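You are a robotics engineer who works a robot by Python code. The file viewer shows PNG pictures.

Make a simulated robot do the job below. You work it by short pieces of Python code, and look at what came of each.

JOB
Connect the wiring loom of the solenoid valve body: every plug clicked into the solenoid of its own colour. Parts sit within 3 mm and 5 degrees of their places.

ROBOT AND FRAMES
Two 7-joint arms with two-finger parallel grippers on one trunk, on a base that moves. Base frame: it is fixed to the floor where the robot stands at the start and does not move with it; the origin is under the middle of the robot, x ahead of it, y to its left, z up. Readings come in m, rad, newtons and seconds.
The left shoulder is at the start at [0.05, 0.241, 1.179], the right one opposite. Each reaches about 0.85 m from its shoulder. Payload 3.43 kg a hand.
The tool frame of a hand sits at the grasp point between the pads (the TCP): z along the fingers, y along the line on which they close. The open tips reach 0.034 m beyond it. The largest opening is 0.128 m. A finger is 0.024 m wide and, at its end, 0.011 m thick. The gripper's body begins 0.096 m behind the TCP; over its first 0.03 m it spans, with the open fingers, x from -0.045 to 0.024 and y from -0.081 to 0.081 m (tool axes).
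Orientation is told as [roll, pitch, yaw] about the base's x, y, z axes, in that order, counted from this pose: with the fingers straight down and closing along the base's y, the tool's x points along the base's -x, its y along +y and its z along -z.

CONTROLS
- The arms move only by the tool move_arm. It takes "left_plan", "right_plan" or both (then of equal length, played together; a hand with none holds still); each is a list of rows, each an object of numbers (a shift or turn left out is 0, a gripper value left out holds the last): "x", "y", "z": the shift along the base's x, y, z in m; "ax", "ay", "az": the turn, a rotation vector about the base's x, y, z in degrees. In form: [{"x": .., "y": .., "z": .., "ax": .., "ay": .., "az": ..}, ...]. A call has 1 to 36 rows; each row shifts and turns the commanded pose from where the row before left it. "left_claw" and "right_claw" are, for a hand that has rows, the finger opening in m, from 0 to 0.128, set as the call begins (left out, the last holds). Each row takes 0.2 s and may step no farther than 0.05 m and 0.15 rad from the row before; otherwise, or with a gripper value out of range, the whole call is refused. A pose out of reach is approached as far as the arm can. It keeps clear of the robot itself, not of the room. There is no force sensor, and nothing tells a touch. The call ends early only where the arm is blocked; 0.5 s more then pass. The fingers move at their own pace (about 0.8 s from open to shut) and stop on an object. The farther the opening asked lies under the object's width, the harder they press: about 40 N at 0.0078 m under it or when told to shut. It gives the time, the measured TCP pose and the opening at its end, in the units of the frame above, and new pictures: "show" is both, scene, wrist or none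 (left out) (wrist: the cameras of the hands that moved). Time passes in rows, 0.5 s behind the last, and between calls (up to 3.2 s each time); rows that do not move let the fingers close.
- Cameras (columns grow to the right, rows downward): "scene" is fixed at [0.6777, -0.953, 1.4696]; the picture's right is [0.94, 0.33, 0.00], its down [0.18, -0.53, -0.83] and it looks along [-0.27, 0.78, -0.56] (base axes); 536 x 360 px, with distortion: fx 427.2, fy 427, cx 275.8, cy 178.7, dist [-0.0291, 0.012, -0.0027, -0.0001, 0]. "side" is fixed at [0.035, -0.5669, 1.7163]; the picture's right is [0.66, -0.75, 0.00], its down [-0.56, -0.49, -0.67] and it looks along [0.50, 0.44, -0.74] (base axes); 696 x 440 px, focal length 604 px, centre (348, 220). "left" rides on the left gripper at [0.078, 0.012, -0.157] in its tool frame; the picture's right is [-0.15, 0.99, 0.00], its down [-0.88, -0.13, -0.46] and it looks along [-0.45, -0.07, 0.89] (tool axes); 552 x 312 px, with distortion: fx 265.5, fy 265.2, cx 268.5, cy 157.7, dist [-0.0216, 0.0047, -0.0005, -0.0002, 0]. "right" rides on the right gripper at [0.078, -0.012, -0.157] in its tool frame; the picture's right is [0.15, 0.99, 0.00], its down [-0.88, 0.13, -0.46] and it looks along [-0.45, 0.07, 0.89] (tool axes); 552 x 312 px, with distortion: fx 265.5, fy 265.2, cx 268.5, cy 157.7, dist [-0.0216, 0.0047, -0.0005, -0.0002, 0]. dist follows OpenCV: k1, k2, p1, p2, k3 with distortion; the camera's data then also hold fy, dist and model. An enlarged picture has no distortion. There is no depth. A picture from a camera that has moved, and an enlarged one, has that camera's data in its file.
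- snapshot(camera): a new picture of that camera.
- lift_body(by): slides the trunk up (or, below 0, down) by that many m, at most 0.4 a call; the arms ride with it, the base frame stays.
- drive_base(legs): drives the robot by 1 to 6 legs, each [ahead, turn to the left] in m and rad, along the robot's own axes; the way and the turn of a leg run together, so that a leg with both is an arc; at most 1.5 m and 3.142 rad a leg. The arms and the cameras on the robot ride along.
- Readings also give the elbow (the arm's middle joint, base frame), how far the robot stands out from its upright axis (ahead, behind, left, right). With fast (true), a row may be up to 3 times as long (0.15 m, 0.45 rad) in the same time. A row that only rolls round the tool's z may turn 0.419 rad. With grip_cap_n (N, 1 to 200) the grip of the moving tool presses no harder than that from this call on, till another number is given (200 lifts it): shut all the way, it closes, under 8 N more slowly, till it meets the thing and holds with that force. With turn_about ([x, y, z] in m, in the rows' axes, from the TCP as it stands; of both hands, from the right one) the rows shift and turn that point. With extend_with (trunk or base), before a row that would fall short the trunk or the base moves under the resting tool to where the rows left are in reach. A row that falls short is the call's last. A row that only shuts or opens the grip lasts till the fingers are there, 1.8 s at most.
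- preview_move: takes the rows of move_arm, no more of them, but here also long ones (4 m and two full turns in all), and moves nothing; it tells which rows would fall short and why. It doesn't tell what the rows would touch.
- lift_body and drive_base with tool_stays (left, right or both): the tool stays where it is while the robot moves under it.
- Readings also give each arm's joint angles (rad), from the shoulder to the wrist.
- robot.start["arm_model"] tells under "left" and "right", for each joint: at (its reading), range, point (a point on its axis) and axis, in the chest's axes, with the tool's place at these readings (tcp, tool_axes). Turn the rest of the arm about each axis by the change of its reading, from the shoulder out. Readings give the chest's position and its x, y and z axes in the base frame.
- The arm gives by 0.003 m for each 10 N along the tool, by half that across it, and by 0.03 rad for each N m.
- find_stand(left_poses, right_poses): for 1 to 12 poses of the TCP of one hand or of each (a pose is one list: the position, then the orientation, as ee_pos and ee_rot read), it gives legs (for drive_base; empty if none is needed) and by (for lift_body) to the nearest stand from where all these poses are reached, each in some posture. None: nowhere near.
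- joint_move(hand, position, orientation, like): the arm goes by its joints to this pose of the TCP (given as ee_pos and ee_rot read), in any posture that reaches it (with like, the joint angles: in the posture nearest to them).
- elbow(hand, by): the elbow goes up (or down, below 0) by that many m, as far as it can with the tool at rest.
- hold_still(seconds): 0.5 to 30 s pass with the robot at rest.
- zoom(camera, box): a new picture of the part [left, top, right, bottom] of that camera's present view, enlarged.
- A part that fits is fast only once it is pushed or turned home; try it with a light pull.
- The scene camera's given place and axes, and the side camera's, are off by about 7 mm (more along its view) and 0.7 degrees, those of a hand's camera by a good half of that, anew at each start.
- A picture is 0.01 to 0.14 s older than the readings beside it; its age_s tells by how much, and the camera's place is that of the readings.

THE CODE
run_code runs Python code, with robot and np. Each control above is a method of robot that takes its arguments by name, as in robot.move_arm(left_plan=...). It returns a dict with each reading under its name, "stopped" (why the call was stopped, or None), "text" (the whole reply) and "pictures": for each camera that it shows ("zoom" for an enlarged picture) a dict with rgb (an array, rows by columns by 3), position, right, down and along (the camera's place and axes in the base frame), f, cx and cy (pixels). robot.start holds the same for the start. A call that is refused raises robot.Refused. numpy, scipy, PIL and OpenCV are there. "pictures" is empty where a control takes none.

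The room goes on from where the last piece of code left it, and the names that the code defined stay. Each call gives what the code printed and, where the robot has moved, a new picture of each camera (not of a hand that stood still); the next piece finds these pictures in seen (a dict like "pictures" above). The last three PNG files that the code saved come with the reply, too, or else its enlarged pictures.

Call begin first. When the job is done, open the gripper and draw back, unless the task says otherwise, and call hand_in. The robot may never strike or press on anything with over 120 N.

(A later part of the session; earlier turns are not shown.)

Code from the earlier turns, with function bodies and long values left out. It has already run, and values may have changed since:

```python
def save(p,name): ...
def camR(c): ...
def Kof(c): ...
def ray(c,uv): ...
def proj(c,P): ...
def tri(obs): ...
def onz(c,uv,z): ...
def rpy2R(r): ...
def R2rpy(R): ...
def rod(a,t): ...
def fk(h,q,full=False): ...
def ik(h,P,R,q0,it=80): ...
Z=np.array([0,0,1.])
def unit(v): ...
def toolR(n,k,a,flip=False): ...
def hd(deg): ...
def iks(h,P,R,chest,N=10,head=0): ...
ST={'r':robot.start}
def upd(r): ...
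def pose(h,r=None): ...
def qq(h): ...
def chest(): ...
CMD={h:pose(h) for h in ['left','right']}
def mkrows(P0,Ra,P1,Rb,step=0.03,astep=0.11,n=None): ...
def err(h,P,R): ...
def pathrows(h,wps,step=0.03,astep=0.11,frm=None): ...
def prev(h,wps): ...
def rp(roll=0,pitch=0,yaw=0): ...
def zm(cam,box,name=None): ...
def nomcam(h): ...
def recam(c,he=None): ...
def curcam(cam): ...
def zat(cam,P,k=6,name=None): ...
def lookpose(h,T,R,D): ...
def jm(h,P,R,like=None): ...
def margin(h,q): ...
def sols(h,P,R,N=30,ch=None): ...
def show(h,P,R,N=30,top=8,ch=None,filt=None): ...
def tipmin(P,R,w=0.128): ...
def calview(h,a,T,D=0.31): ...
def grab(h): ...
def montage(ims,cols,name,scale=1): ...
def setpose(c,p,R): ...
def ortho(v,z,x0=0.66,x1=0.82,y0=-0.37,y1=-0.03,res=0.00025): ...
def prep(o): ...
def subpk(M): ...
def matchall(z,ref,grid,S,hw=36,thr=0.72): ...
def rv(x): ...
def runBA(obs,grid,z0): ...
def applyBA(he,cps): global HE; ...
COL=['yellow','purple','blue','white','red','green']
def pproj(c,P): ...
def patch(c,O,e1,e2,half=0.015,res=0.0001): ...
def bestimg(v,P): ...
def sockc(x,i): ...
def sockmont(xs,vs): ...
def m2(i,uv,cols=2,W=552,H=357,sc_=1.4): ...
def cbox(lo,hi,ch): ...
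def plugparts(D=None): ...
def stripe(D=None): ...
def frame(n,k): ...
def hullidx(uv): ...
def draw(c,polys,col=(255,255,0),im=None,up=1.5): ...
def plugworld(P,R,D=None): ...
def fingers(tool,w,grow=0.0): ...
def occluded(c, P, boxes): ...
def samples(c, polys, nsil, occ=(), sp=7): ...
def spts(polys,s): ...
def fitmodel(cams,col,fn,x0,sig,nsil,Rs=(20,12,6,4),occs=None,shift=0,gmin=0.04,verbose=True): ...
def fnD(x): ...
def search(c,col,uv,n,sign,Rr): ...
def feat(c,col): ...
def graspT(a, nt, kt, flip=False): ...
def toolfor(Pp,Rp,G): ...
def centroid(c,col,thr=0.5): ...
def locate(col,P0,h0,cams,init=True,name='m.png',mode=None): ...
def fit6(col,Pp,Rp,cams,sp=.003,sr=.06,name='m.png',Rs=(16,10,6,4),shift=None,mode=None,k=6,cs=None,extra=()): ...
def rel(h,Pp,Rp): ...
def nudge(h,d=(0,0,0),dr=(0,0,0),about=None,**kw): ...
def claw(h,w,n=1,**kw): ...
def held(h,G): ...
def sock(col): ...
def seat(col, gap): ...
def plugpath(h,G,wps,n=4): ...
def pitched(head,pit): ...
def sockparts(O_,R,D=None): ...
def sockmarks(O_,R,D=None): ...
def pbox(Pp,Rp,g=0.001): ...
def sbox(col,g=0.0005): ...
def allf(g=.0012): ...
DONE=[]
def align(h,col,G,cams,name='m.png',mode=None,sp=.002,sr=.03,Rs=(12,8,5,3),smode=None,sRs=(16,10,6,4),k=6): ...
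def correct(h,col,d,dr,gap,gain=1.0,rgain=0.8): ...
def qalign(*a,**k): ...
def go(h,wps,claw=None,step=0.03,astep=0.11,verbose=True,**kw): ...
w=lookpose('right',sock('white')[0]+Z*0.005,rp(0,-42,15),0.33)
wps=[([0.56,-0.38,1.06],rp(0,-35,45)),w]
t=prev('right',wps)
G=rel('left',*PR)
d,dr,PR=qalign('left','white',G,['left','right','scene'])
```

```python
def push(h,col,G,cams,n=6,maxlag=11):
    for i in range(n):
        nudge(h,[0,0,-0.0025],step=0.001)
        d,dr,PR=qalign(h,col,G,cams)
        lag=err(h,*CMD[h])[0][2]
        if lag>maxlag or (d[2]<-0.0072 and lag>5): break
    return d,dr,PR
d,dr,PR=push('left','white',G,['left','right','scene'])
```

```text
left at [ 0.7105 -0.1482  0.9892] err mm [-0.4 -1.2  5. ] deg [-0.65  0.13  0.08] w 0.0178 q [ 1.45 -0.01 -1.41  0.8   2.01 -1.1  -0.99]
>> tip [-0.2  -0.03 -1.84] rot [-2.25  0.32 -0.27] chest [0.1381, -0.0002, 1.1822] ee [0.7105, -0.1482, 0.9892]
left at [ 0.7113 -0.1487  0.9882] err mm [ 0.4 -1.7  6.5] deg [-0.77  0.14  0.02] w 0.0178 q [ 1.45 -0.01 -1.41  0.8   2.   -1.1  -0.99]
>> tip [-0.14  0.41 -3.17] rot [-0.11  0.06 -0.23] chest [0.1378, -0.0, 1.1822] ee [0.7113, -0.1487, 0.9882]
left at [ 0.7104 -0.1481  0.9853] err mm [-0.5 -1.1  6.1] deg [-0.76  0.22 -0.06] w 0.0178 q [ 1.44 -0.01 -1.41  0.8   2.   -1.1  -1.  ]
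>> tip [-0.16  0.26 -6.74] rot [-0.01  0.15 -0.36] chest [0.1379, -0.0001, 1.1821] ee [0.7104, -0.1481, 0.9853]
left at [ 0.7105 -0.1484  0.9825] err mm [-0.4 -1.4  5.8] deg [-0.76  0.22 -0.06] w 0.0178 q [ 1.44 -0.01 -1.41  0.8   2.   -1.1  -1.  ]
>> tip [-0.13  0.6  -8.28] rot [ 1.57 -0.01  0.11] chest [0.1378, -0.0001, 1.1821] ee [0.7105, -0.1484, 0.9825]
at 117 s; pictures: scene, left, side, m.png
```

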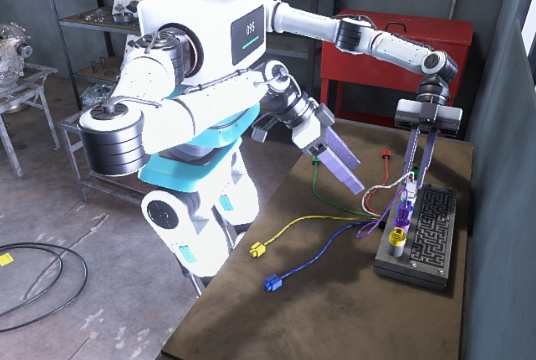

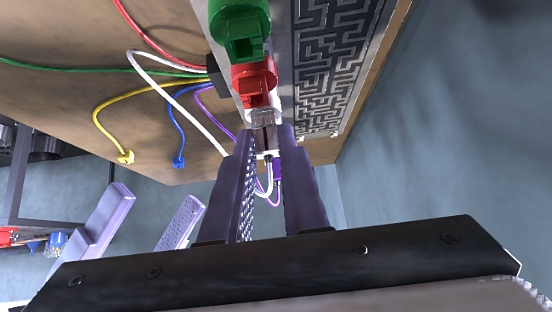

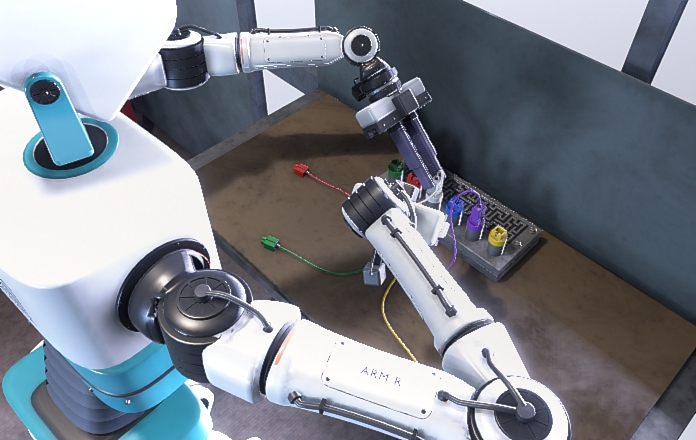

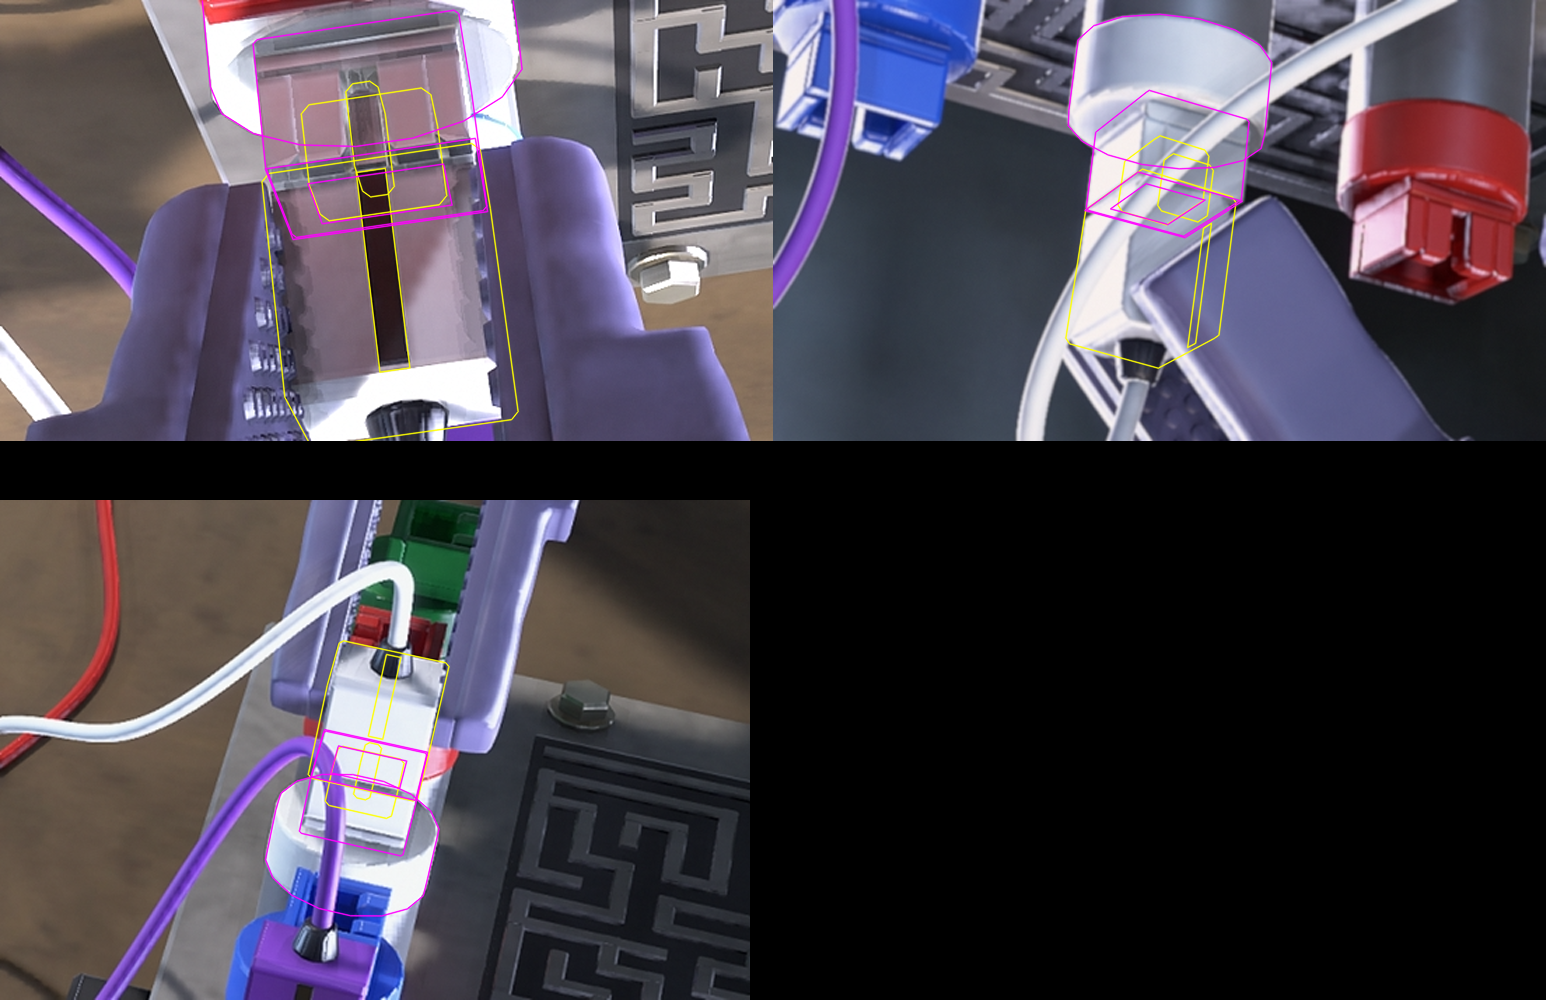

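```python
nudge('left',[0,0,-0.0028],step=0.001)
d,dr,PR=qalign('left','white',G,['left','right','scene'])
lag=err('left',*CMD['left'])[0][2]/1000
nudge('left',[0,0,lag+0.0025],step=0.002)
d,dr,PR=qalign('left','white',G,['left','right','scene'])
nudge('left',[0,0,-0.0025],step=0.002)
claw('left',0.036,4)
p,R=CMD['left']
go('left',[(p-0.05*R[:,2],R),(p-0.05*R[:,2]+[-0.05,0.08,0.03],R)],step=0.015)
DONE.append('white')
montage([zat('right',sock('white')[0]+Z*0.008,7),zat('right',sock('purple')[0]+Z*0.008,7),zat('scene',sock('white')[0]+Z*0.008,9),zat('scene',sock('purple')[0]+Z*0.008,9)],2,'m.png',1.4)
```

```text
left at [ 0.7104 -0.1483  0.9824] err mm [-0.5 -1.3  8.5] deg [-0.94  0.11  0.01] w 0.0178 q [ 1.44 -0.01 -1.4   0.8   2.   -1.1  -1.  ]
>> tip [-0.1   0.42 -8.43] rot [ 1.63 -0.25  0.26] chest [0.139, 0.0007, 1.1835] ee [0.7104, -0.1483, 0.9824]
left at [ 0.7105 -0.1488  0.9828] err mm [-0.4 -1.8 -2.1] deg [-0.19  0.23  0.02] w 0.0178 q [ 1.44 -0.01 -1.4   0.8   1.99 -1.1  -0.99]
>> tip [-0.21  0.26 -8.58] rot [ 1.06  0.1  -0.07] chest [0.1391, -0.0002, 1.1827] ee [0.7105, -0.1488, 0.9828]
left at [ 0.7104 -0.1488  0.9828] err mm [-0.5 -1.8  0.4] deg [-0.14  0.06  0.01] w 0.0178 q [ 1.44 -0.01 -1.4   0.8   1.99 -1.1  -0.98]
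left width 0.0359
left at [ 0.6639 -0.0335  1.049 ] err mm [ 0.9 -1.6  1. ] deg [-0.25  0.11 -0.09] w 0.0359 q [ 1.54  0.45 -1.42  1.38  2.05 -1.12 -0.8 ]
at 123 s; pictures: scene, left, side, m.png
```

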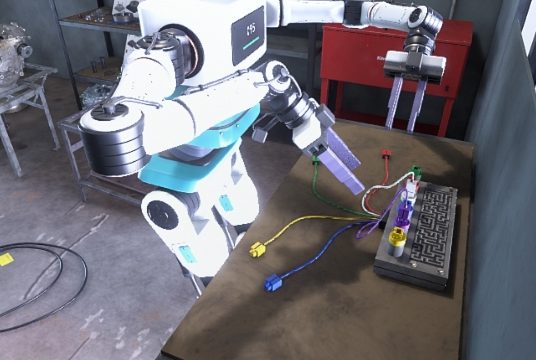

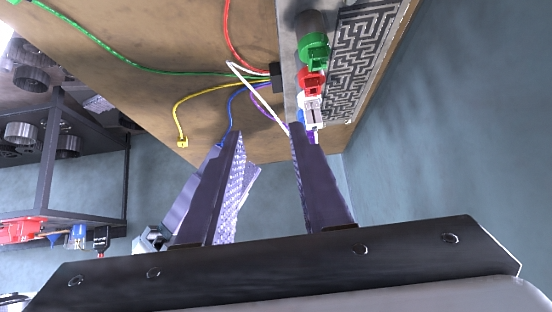

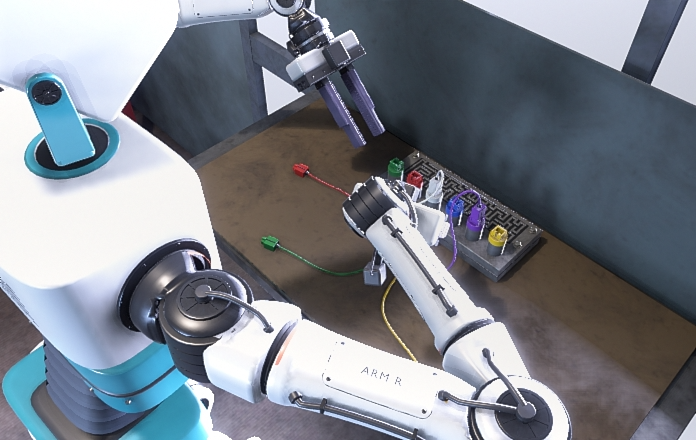

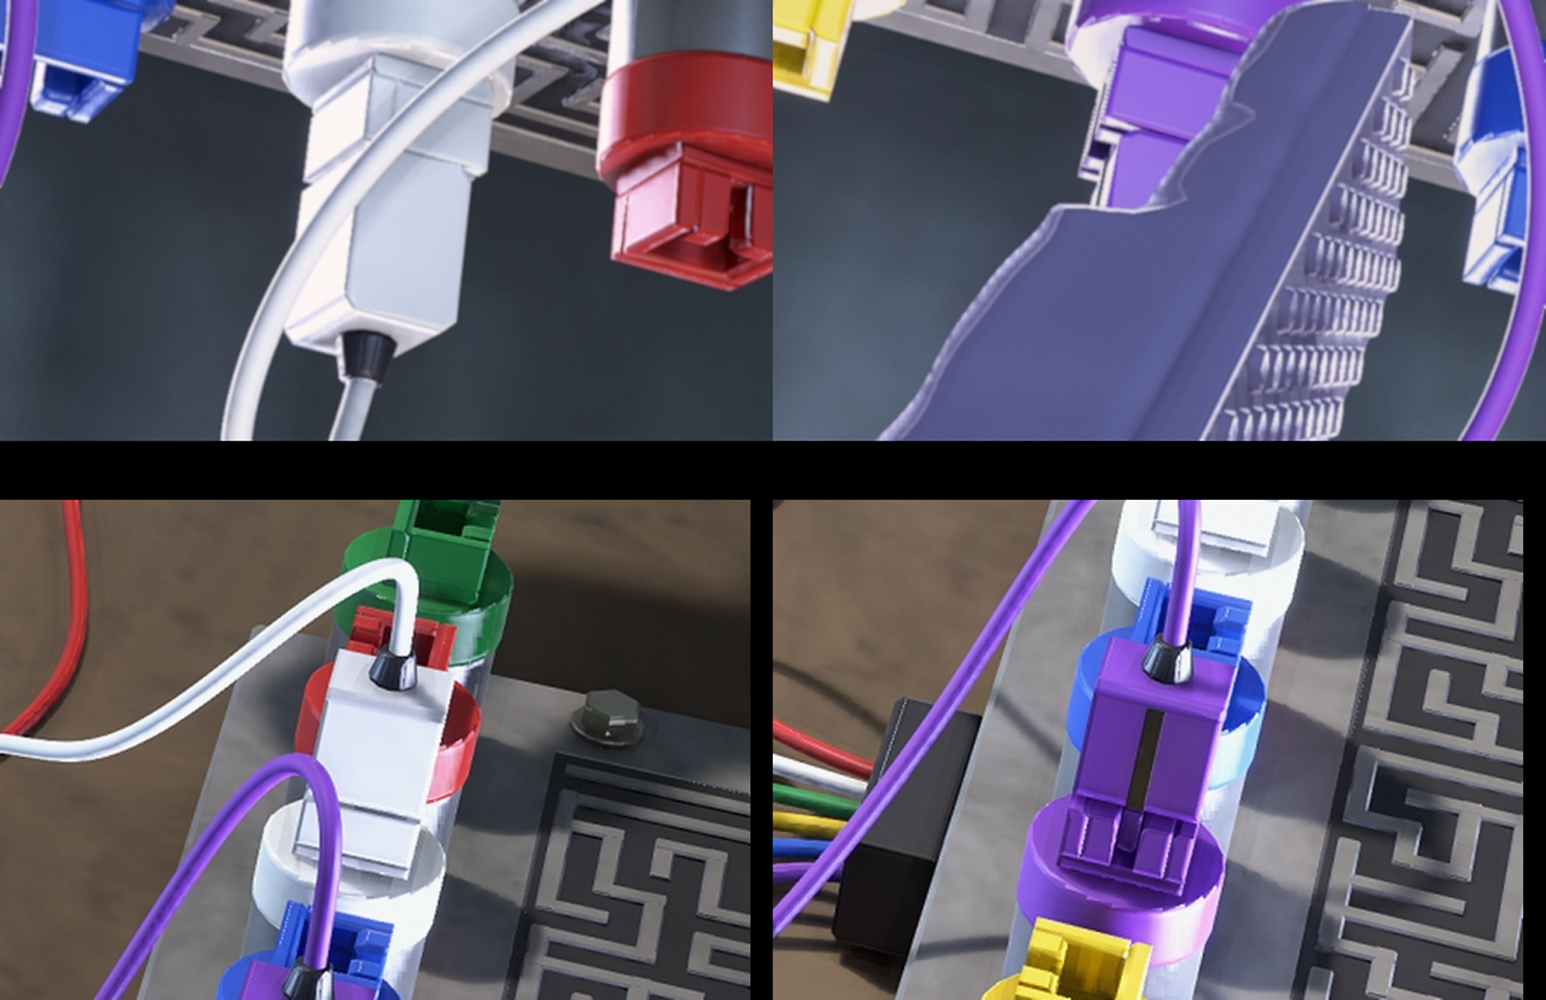

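```python
w=lookpose('right',sock('blue')[0]+Z*0.01,rp(0,-45,0),0.35);print(w[0],tipmin(*w))
go('right',w,claw=0.128)
def seated(col,cams,name=None,k=6):
    O_,Rs_=sock(col);Pp,Rp=seat(col,-0.008);cs=[]
    oth=[]
    for o in COL:
        if o!=col:
            oth+=sbox(o)
            if o in DONE: oth+=pbox(*seat(o,-0.0078))
    for cam in cams:
        c=zat(cam,O_+Z*0.002,k if cam in('left','right') else 8)
        _,cc=fitmodel([c],col,lambda x:sockparts(O_,Rs_),[0],[1],2,Rs=(16,10,6,4),occs=[allf()+pbox(Pp,Rp,.002)+oth],shift=.002,verbose=False);cs.append(cc[0])
    fn=lambda x:plugworld(Pp+x[:3],rv(x[3:])@Rp)
    x,cc=fitmodel(cs,col,fn,np.zeros(6),[.0003,.0003,.002,.02,.02,.02],3,Rs=(10,6,4,3),occs=[allf()+sbox(col)+oth]*len(cs),shift=0.0001,verbose=False)
    print(col,'offset from flush mm',(x[:3]*1000).round(2),'deg',np.degrees(x[3:]).round(2))
    return cc,fn(x)
ims=[]
for col in['purple','white']:
    cc,pl_=seated(col,['right','scene']);ims.append(cc[0])
    ims.append(draw(cc[0],pl_,up=1))
montage(ims,2,'m.png',1.6)
```

```text
[ 0.5463 -0.2313  1.0105] 0.9779748913694895
!! short (array([27.0087,  8.7202, -1.8018]), array([-0.355 ,  2.2944, 11.3385]))  1 (row 1: joint 4 at its end (1 is at the shoulder); short by 0.005 m and 0.035 rad)
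right joints allow a turn about the tool's z of: [1.92, -4.189]
trunk travel left (down, up): [-0.354, 0.047]
robot x, y, heading: [0.1392, 0.0012, -0.001]
stands out: [0.596, 0.28, 0.424, 0.588]
chest position: [0.1405, 0.0003, 1.1828]
chest axes: [[1.0, 0.0, 0.0001], [0.0, 1.0, 0.0001], [-0.0001, -0.0001, 1.0]]
right at [ 0.5733 -0.2226  1.0087] err mm [27.   8.7 -1.8] deg [-0.36  2.29 11.34] w 0.128 q [ 1.52  1.27 -1.52  2.51  0.9  -1.23  1.16]
purple offset from flush mm [ 0.16 -0.13 -0.02] deg [-0.73  0.41  0.22]
white offset from flush mm [-0.04 -0.15 -0.49] deg [ 0.14 -0.35  0.53]
at 124 s; pictures: scene, right, side, m.png
```

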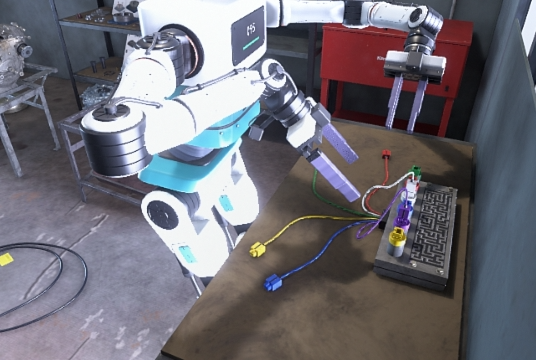

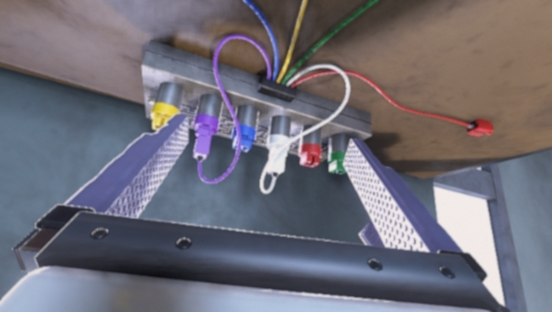

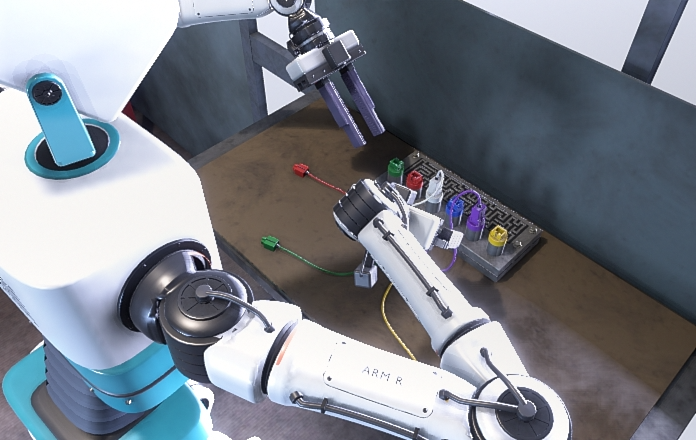

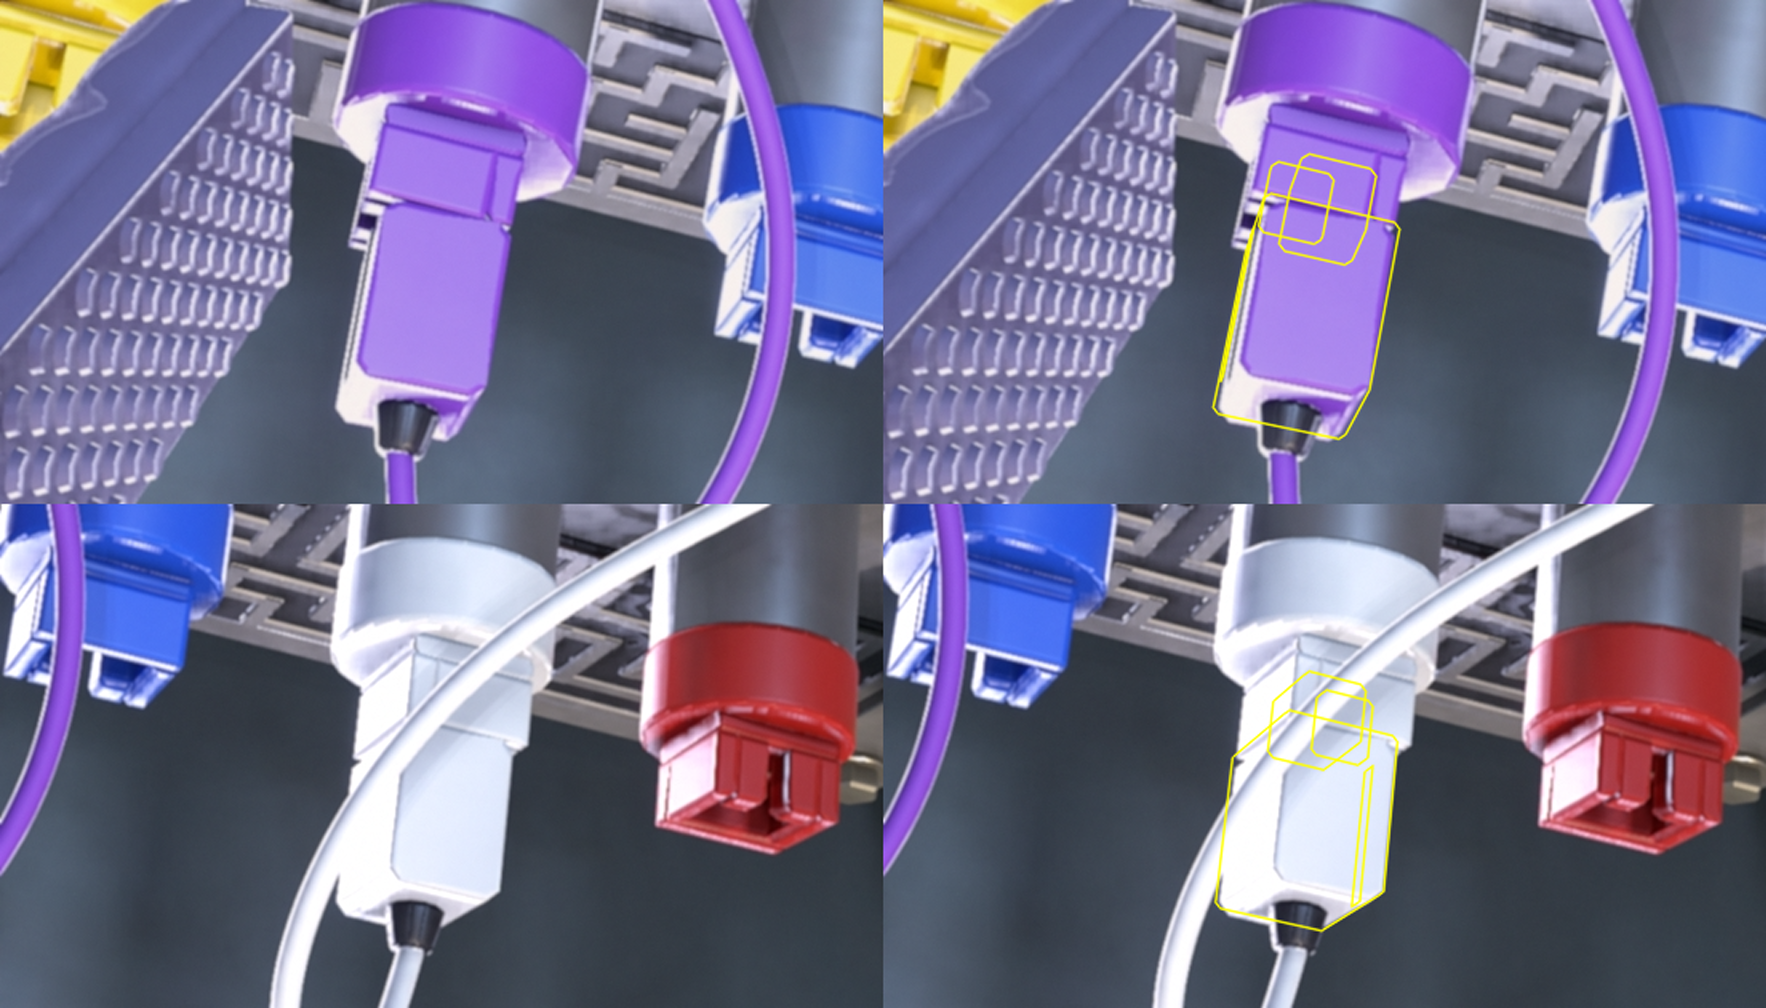

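```python
def safego(h,wps,**kw):
    t=prev(h,wps)
    if 'every row' in t['text']: return go(h,wps,**kw)
    raise RuntimeError('not in reach')
safego('left',[([0.62,0.12,1.09],rp(-25,0,-90)),([0.58,0.33,1.08],rp(0,0,-60))])
ZP=0.869
G50=graspT(50,0.6,2.4)
Pp,Rp=np.array([0.637,0.099,ZP]),frame(hd(88),Z)
P,R=toolfor(Pp,Rp,G50)
wps=[([0.57,-0.17,1.06],rp(0,-20,0)),([0.6,0.0,1.05],rp(15,0,-60)),(P+[0,0,0.05],R)]
t=prev('right',wps+[(P,R)])
if 'every row' in t['text']:
    go('right',wps,claw=0.045)
    Pp,Rp=locate('red',Pp,88,['right','left'])
```

```text
every row is in reach
left at [0.5823 0.3286 1.0813] err mm [ 2.3 -1.4  1.3] deg [-0.2  -0.11 -0.28] w 0.0359 q [ 2.12  1.05 -1.85  1.74  1.87 -1.71 -0.37]
every row is in reach
right at [0.6357 0.078  0.9478] err mm [-0.6  0.2  0.4] deg [-0.3  -0.12 -0.13] w 0.0452 q [ 1.22  0.34 -1.27  1.5   1.54 -1.09  2.64]
fit [(105, 0.98), (53, 0.49)] shifts [-0.  -0.   0.3  0.2]
red [ 0.6397  0.0992  0.8683 97.7271]
at 133 s; pictures: scene, right, left, side, m.png
```

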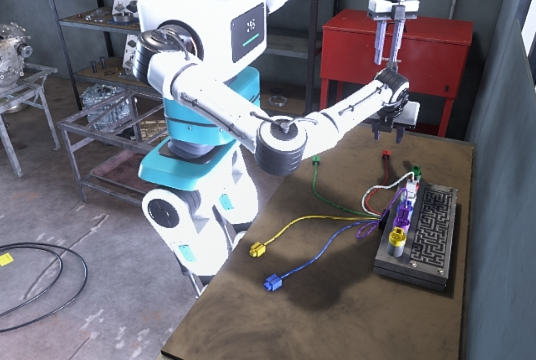

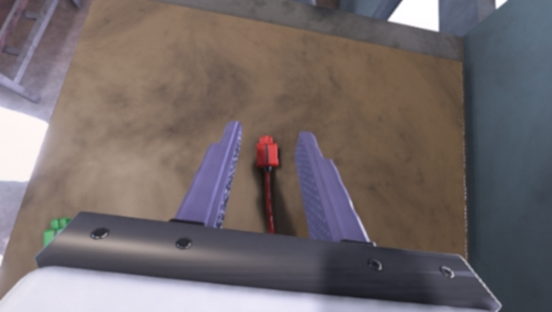

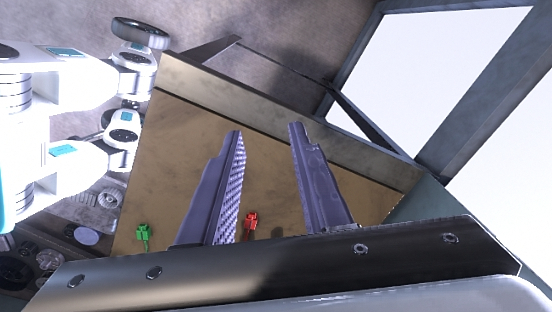

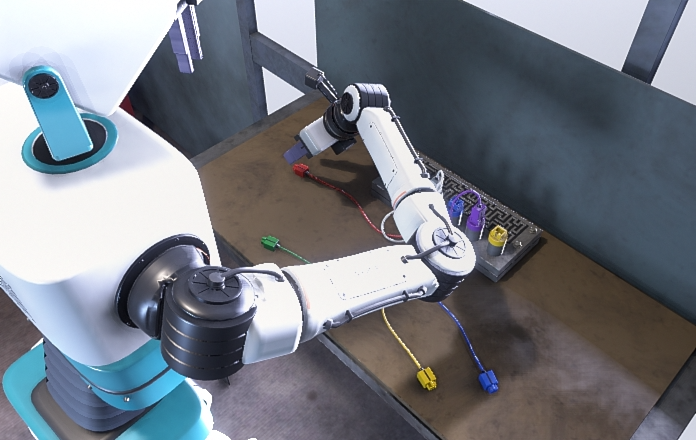

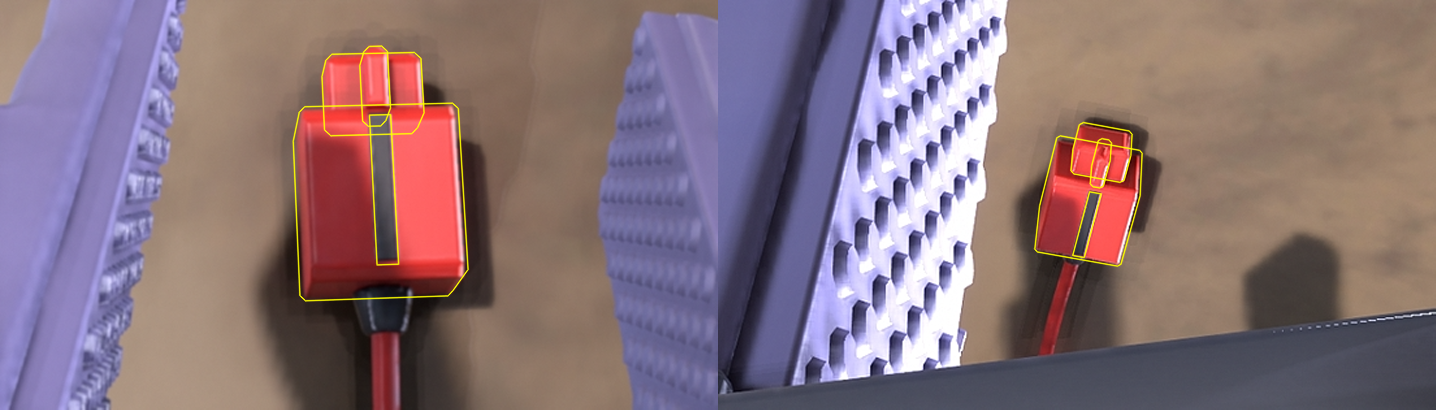

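```python
BOXES=[((-.045,-.081,-.165),(.024,.081,-.096)),((-.045,-.045,-.28),(.045,.045,-.165)),((.02,-.035,-.2),(.105,.035,-.14))]
def clearance(P,R,pts):
    q=(np.array(pts)-P)@R;return min(np.linalg.norm(np.maximum(0,np.maximum(np.array(lo)-q,q-np.array(hi))),axis=1).min() for lo,hi in BOXES)
def bodylow(P,R):
    V=np.vstack([[P+R@np.array([x,y,z]) for x in(lo[0],hi[0]) for y in(lo[1],hi[1]) for z in(lo[2],hi[2])] for lo,hi in BOXES]);return V[:,2].min(),V[:,0].max()
def obst():
    pts=[]
    for c in COL:
        pts+=list(np.vstack(sockparts(*sock(c))))
        if c in DONE: pts+=list(np.vstack(plugworld(*seat(c,-0.008))))+[sock(c)[0]+Z*0.035]
    return np.array(pts)
P,R=toolfor(Pp,Rp,G50);print(clearance(P,R,obst()),bodylow(P,R),ST['r']['right_elbow'])
safego('right',(P+[0,0,0.006],R),step=0.015);print(ST['r']['right_elbow'])
Pp,Rp=fit6('red',Pp,Rp,['right','left','side'],sp=[.003,.003,.001],sr=[.002,.002,.05],shift=[0,.0007,.004]);print(Pp);G=rel('right',Pp,Rp)
```

```text
0.04018867827509394 (np.float64(0.9413601772937247), np.float64(0.7417477593637651)) [0.474, -0.3276, 1.0913]
every row is in reach
right at [0.6411 0.0773 0.9025] err mm [-1.5 -0.8 -0.2] deg [ 0.24 -0.1   0.23] w 0.0452 q [ 1.16  0.27 -1.25  1.3   1.64 -1.15  2.29]
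[0.4718, -0.3044, 1.068]
fit [(120, 0.71), (53, 0.85), (1, 0.12)] shifts [ 0.   0.   0.  -0.6 -0.9 -1. ]
red dp [-0.35  0.5  -0.81] dr [ 0.02 -0.05  0.43]
[0.6394 0.0997 0.8675]
right tip in plug frame (n,s,k) mm [-0.43  1.33  9.05] a 49.79 y axis [-0.004 -1.     0.001]
at 134 s; pictures: scene, right, side, m.png
```

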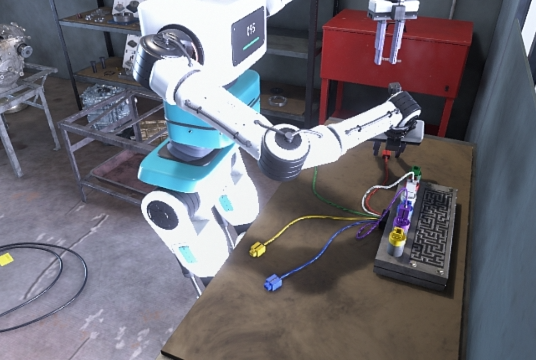

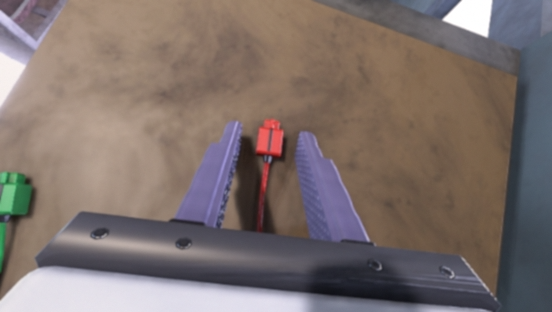

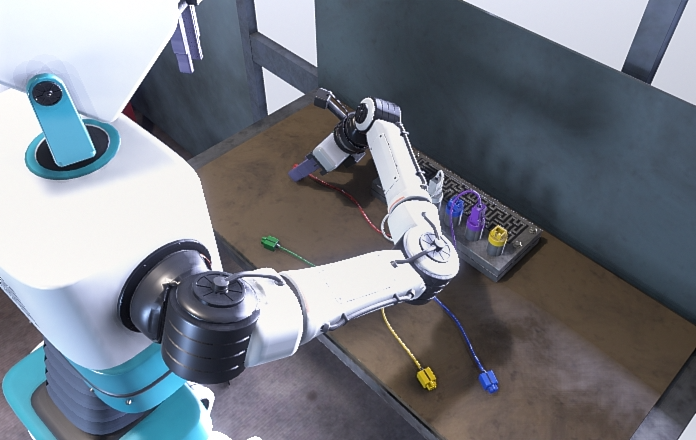

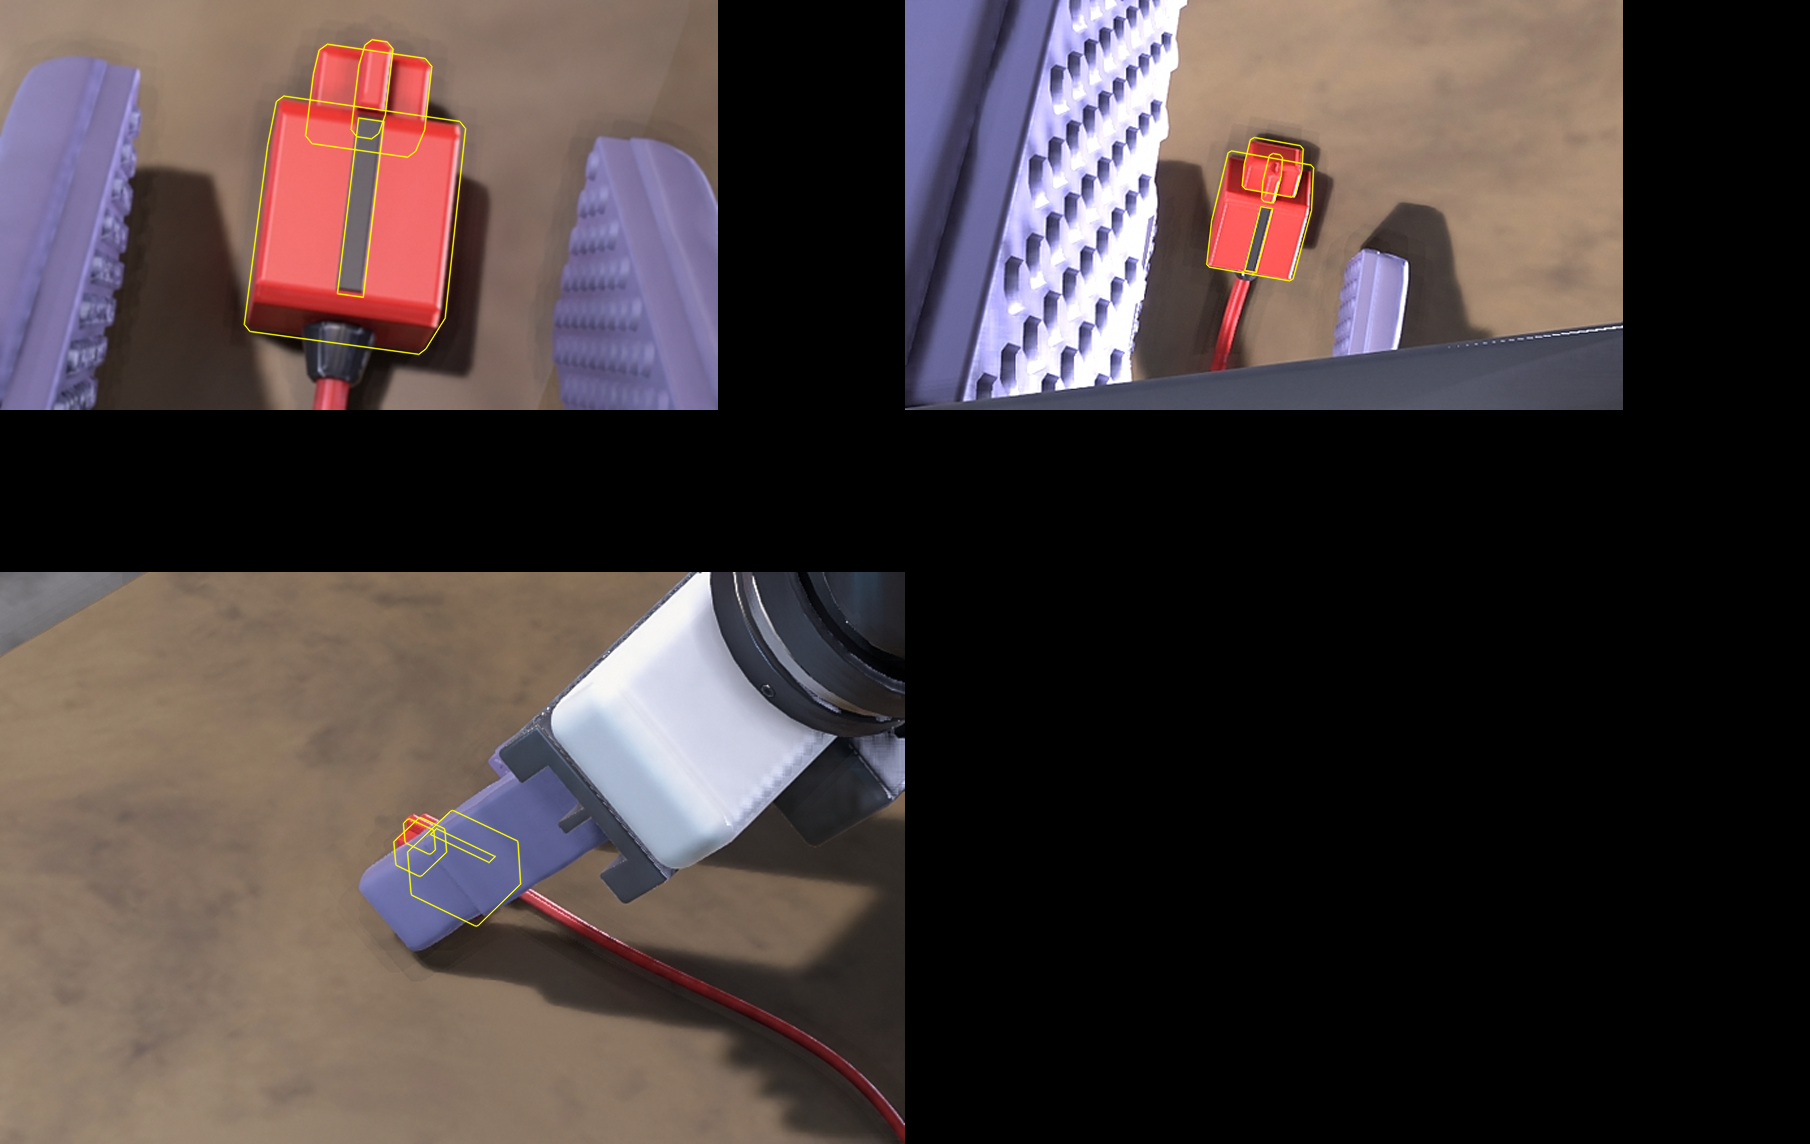

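```python
nudge('right',Rp@np.array([0.0005,-0.0012,-0.0055]),claw=0.028,step=0.004)
claw('right',0.0,4)
Pp,Rp=fit6('red',Pp,Rp,['right','left'],sp=[.002,.002,.001],sr=[.005,.005,.03],shift=[0,.0007]);G=rel('right',Pp,Rp)
wps=plugpath('right',G,[(Pp+[0,-0.012,0.03],pitched(98,3)),([0.63,0.03,0.97],pitched(110,35)),([0.65,-0.04,1.02],pitched(145,75))])
wps2=[toolfor(*seat('red',0.03),G)]
t=prev('right',wps+wps2)
if 'every row' in t['text']: go('right',wps,step=0.02,astep=0.08)
```

```text
right at [0.6424 0.0785 0.8964] err mm [-1.3 -0.3 -0.8] deg [ 0.24 -0.1   0.23] w 0.028 q [ 1.16  0.26 -1.25  1.28  1.64 -1.15  2.28]
right width 0.0176
fit [(74, 0.49), (39, 0.5)] shifts [ 0.   0.  -0.3 -0.8]
red dp [0.49 0.39 0.55] dr [ 0.03 -0.04 -0.36]
right tip in plug frame (n,s,k) mm [0.36 0.5  2.6 ] a 49.81 y axis [ 0.003 -1.     0.001]
every row is in reach
right at [ 0.6324 -0.0239  1.0471] err mm [ 0.7  3.8 -1.1] deg [0.11 0.32 0.15] w 0.0176 q [ 1.86  0.08 -1.69  1.64  1.35 -1.78  2.1 ]
at 142 s; pictures: scene, right, side, m.png
```

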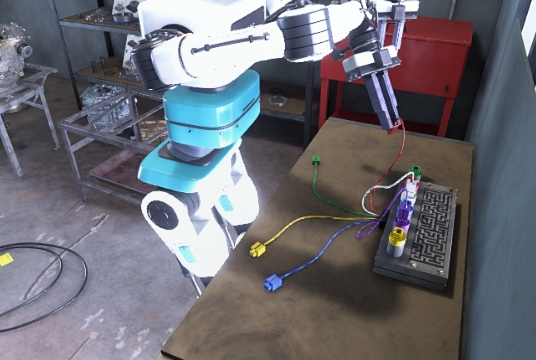

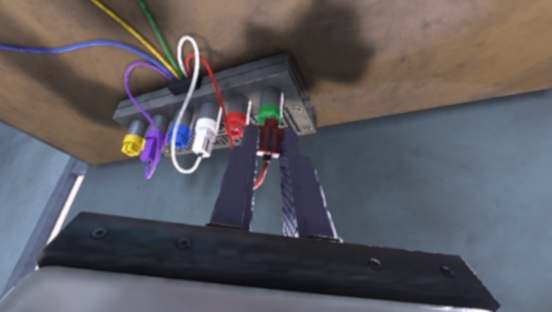

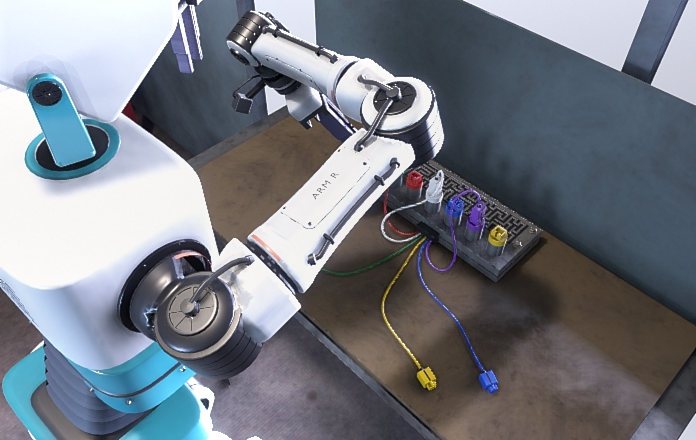

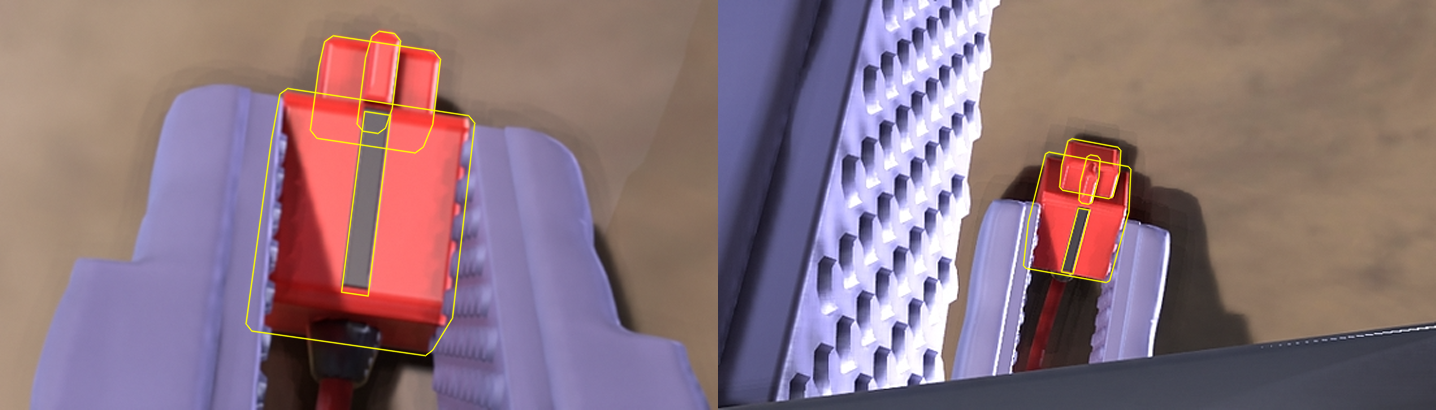

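```python
go('right',wps2,step=0.012,astep=0.06)
w=lookpose('left',sock('red')[0]+Z*0.005,rp(0,-42,-80),0.33);print(w[0],tipmin(*w))
safego('left',[([0.64,0.15,1.06],rp(0,-25,-75)),w],claw=0.08)
montage([zat('right',sock('red')[0]+Z*0.02,2.5),zat('left',sock('red')[0]+Z*0.02,3),zat('scene',sock('red')[0],4)],2,'m.png',1.4)
```

```text
right at [ 0.6823 -0.124   1.0176] err mm [-1.6  0.7 -2.3] deg [-0.05  0.25  0.49] w 0.0176 q [ 1.88  0.58 -1.94  2.1   0.8  -1.33  1.76]
[0.6982 0.0177 1.0088] 0.9755439245063785
every row is in reach
left at [0.7017 0.0181 1.0093] err mm [3.5 0.4 0.5] deg [-0.3   0.08 -0.04] w 0.0804 q [ 1.61  0.56 -1.63  1.42  2.06 -0.93 -0.69]
at 147 s; pictures: scene, right, left, side, m.png
```

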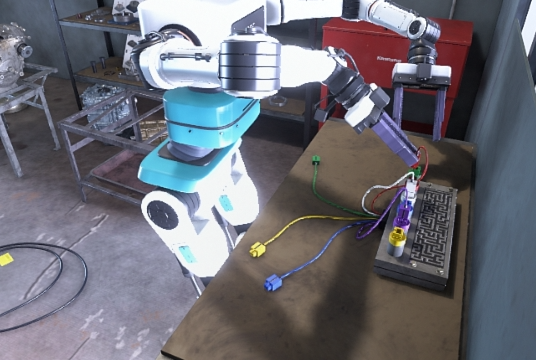

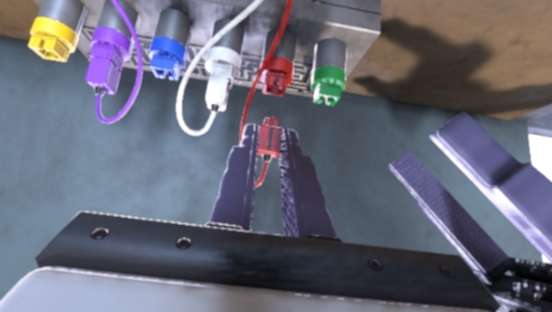

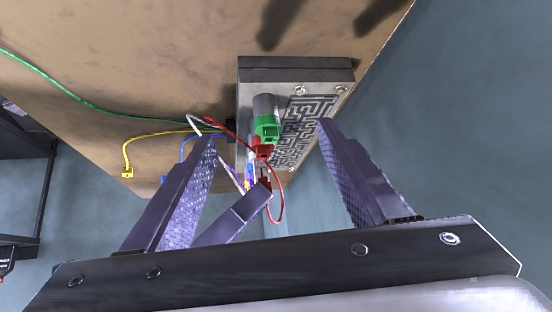

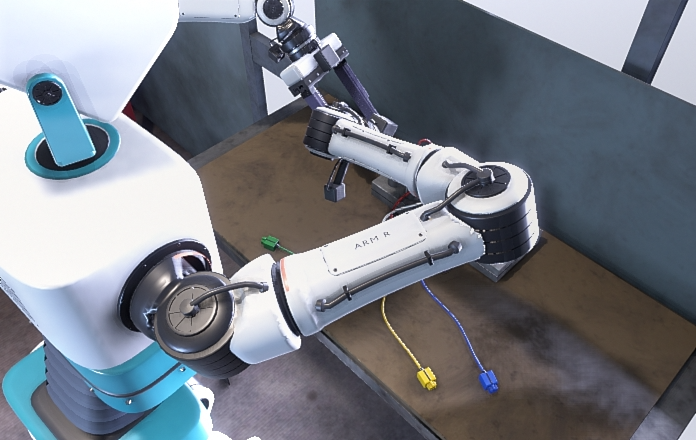

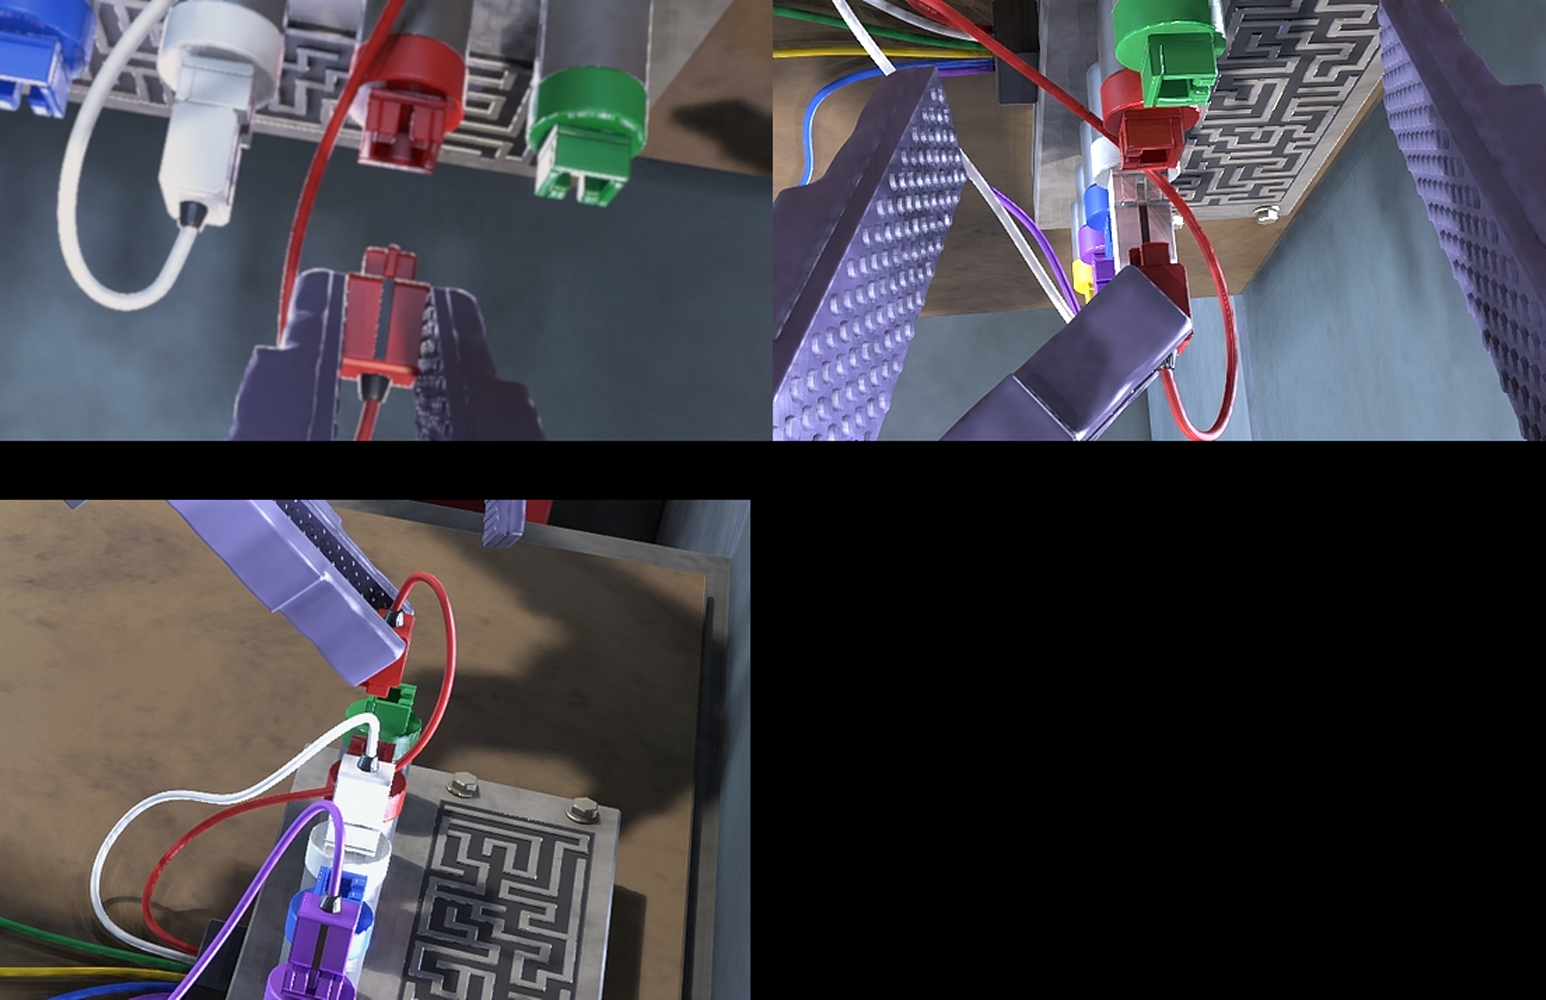

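```python
go('right',plugpath('right',G,[seat('red',0.006)]),step=0.006)
d,dr,PR=align('right','red',G,['right','left'])
```

```text
right at [ 0.6836 -0.1228  0.9964] err mm [-0.3  1.9  0.5] deg [-0.01  0.2   0.37] w 0.0176 q [ 1.83  0.58 -1.96  2.1   0.74 -1.33  1.79]
fit [(43, 0.96)] shifts [-1.4 -1.2]
fit [(34, 0.77)] shifts [-1.7  0.4]
fit [(47, 0.56), (6, 0.84)] shifts [-0.  0. -0. -0.]
fit dp [0.15 0.   0.39] dr [0.04 0.19 0.23]
>> tip - socket (xyz mm) [-0.57  0.64  5.83] rot err deg [0.03 0.39 0.59]
at 149 s; pictures: scene, right, side, m.png
```

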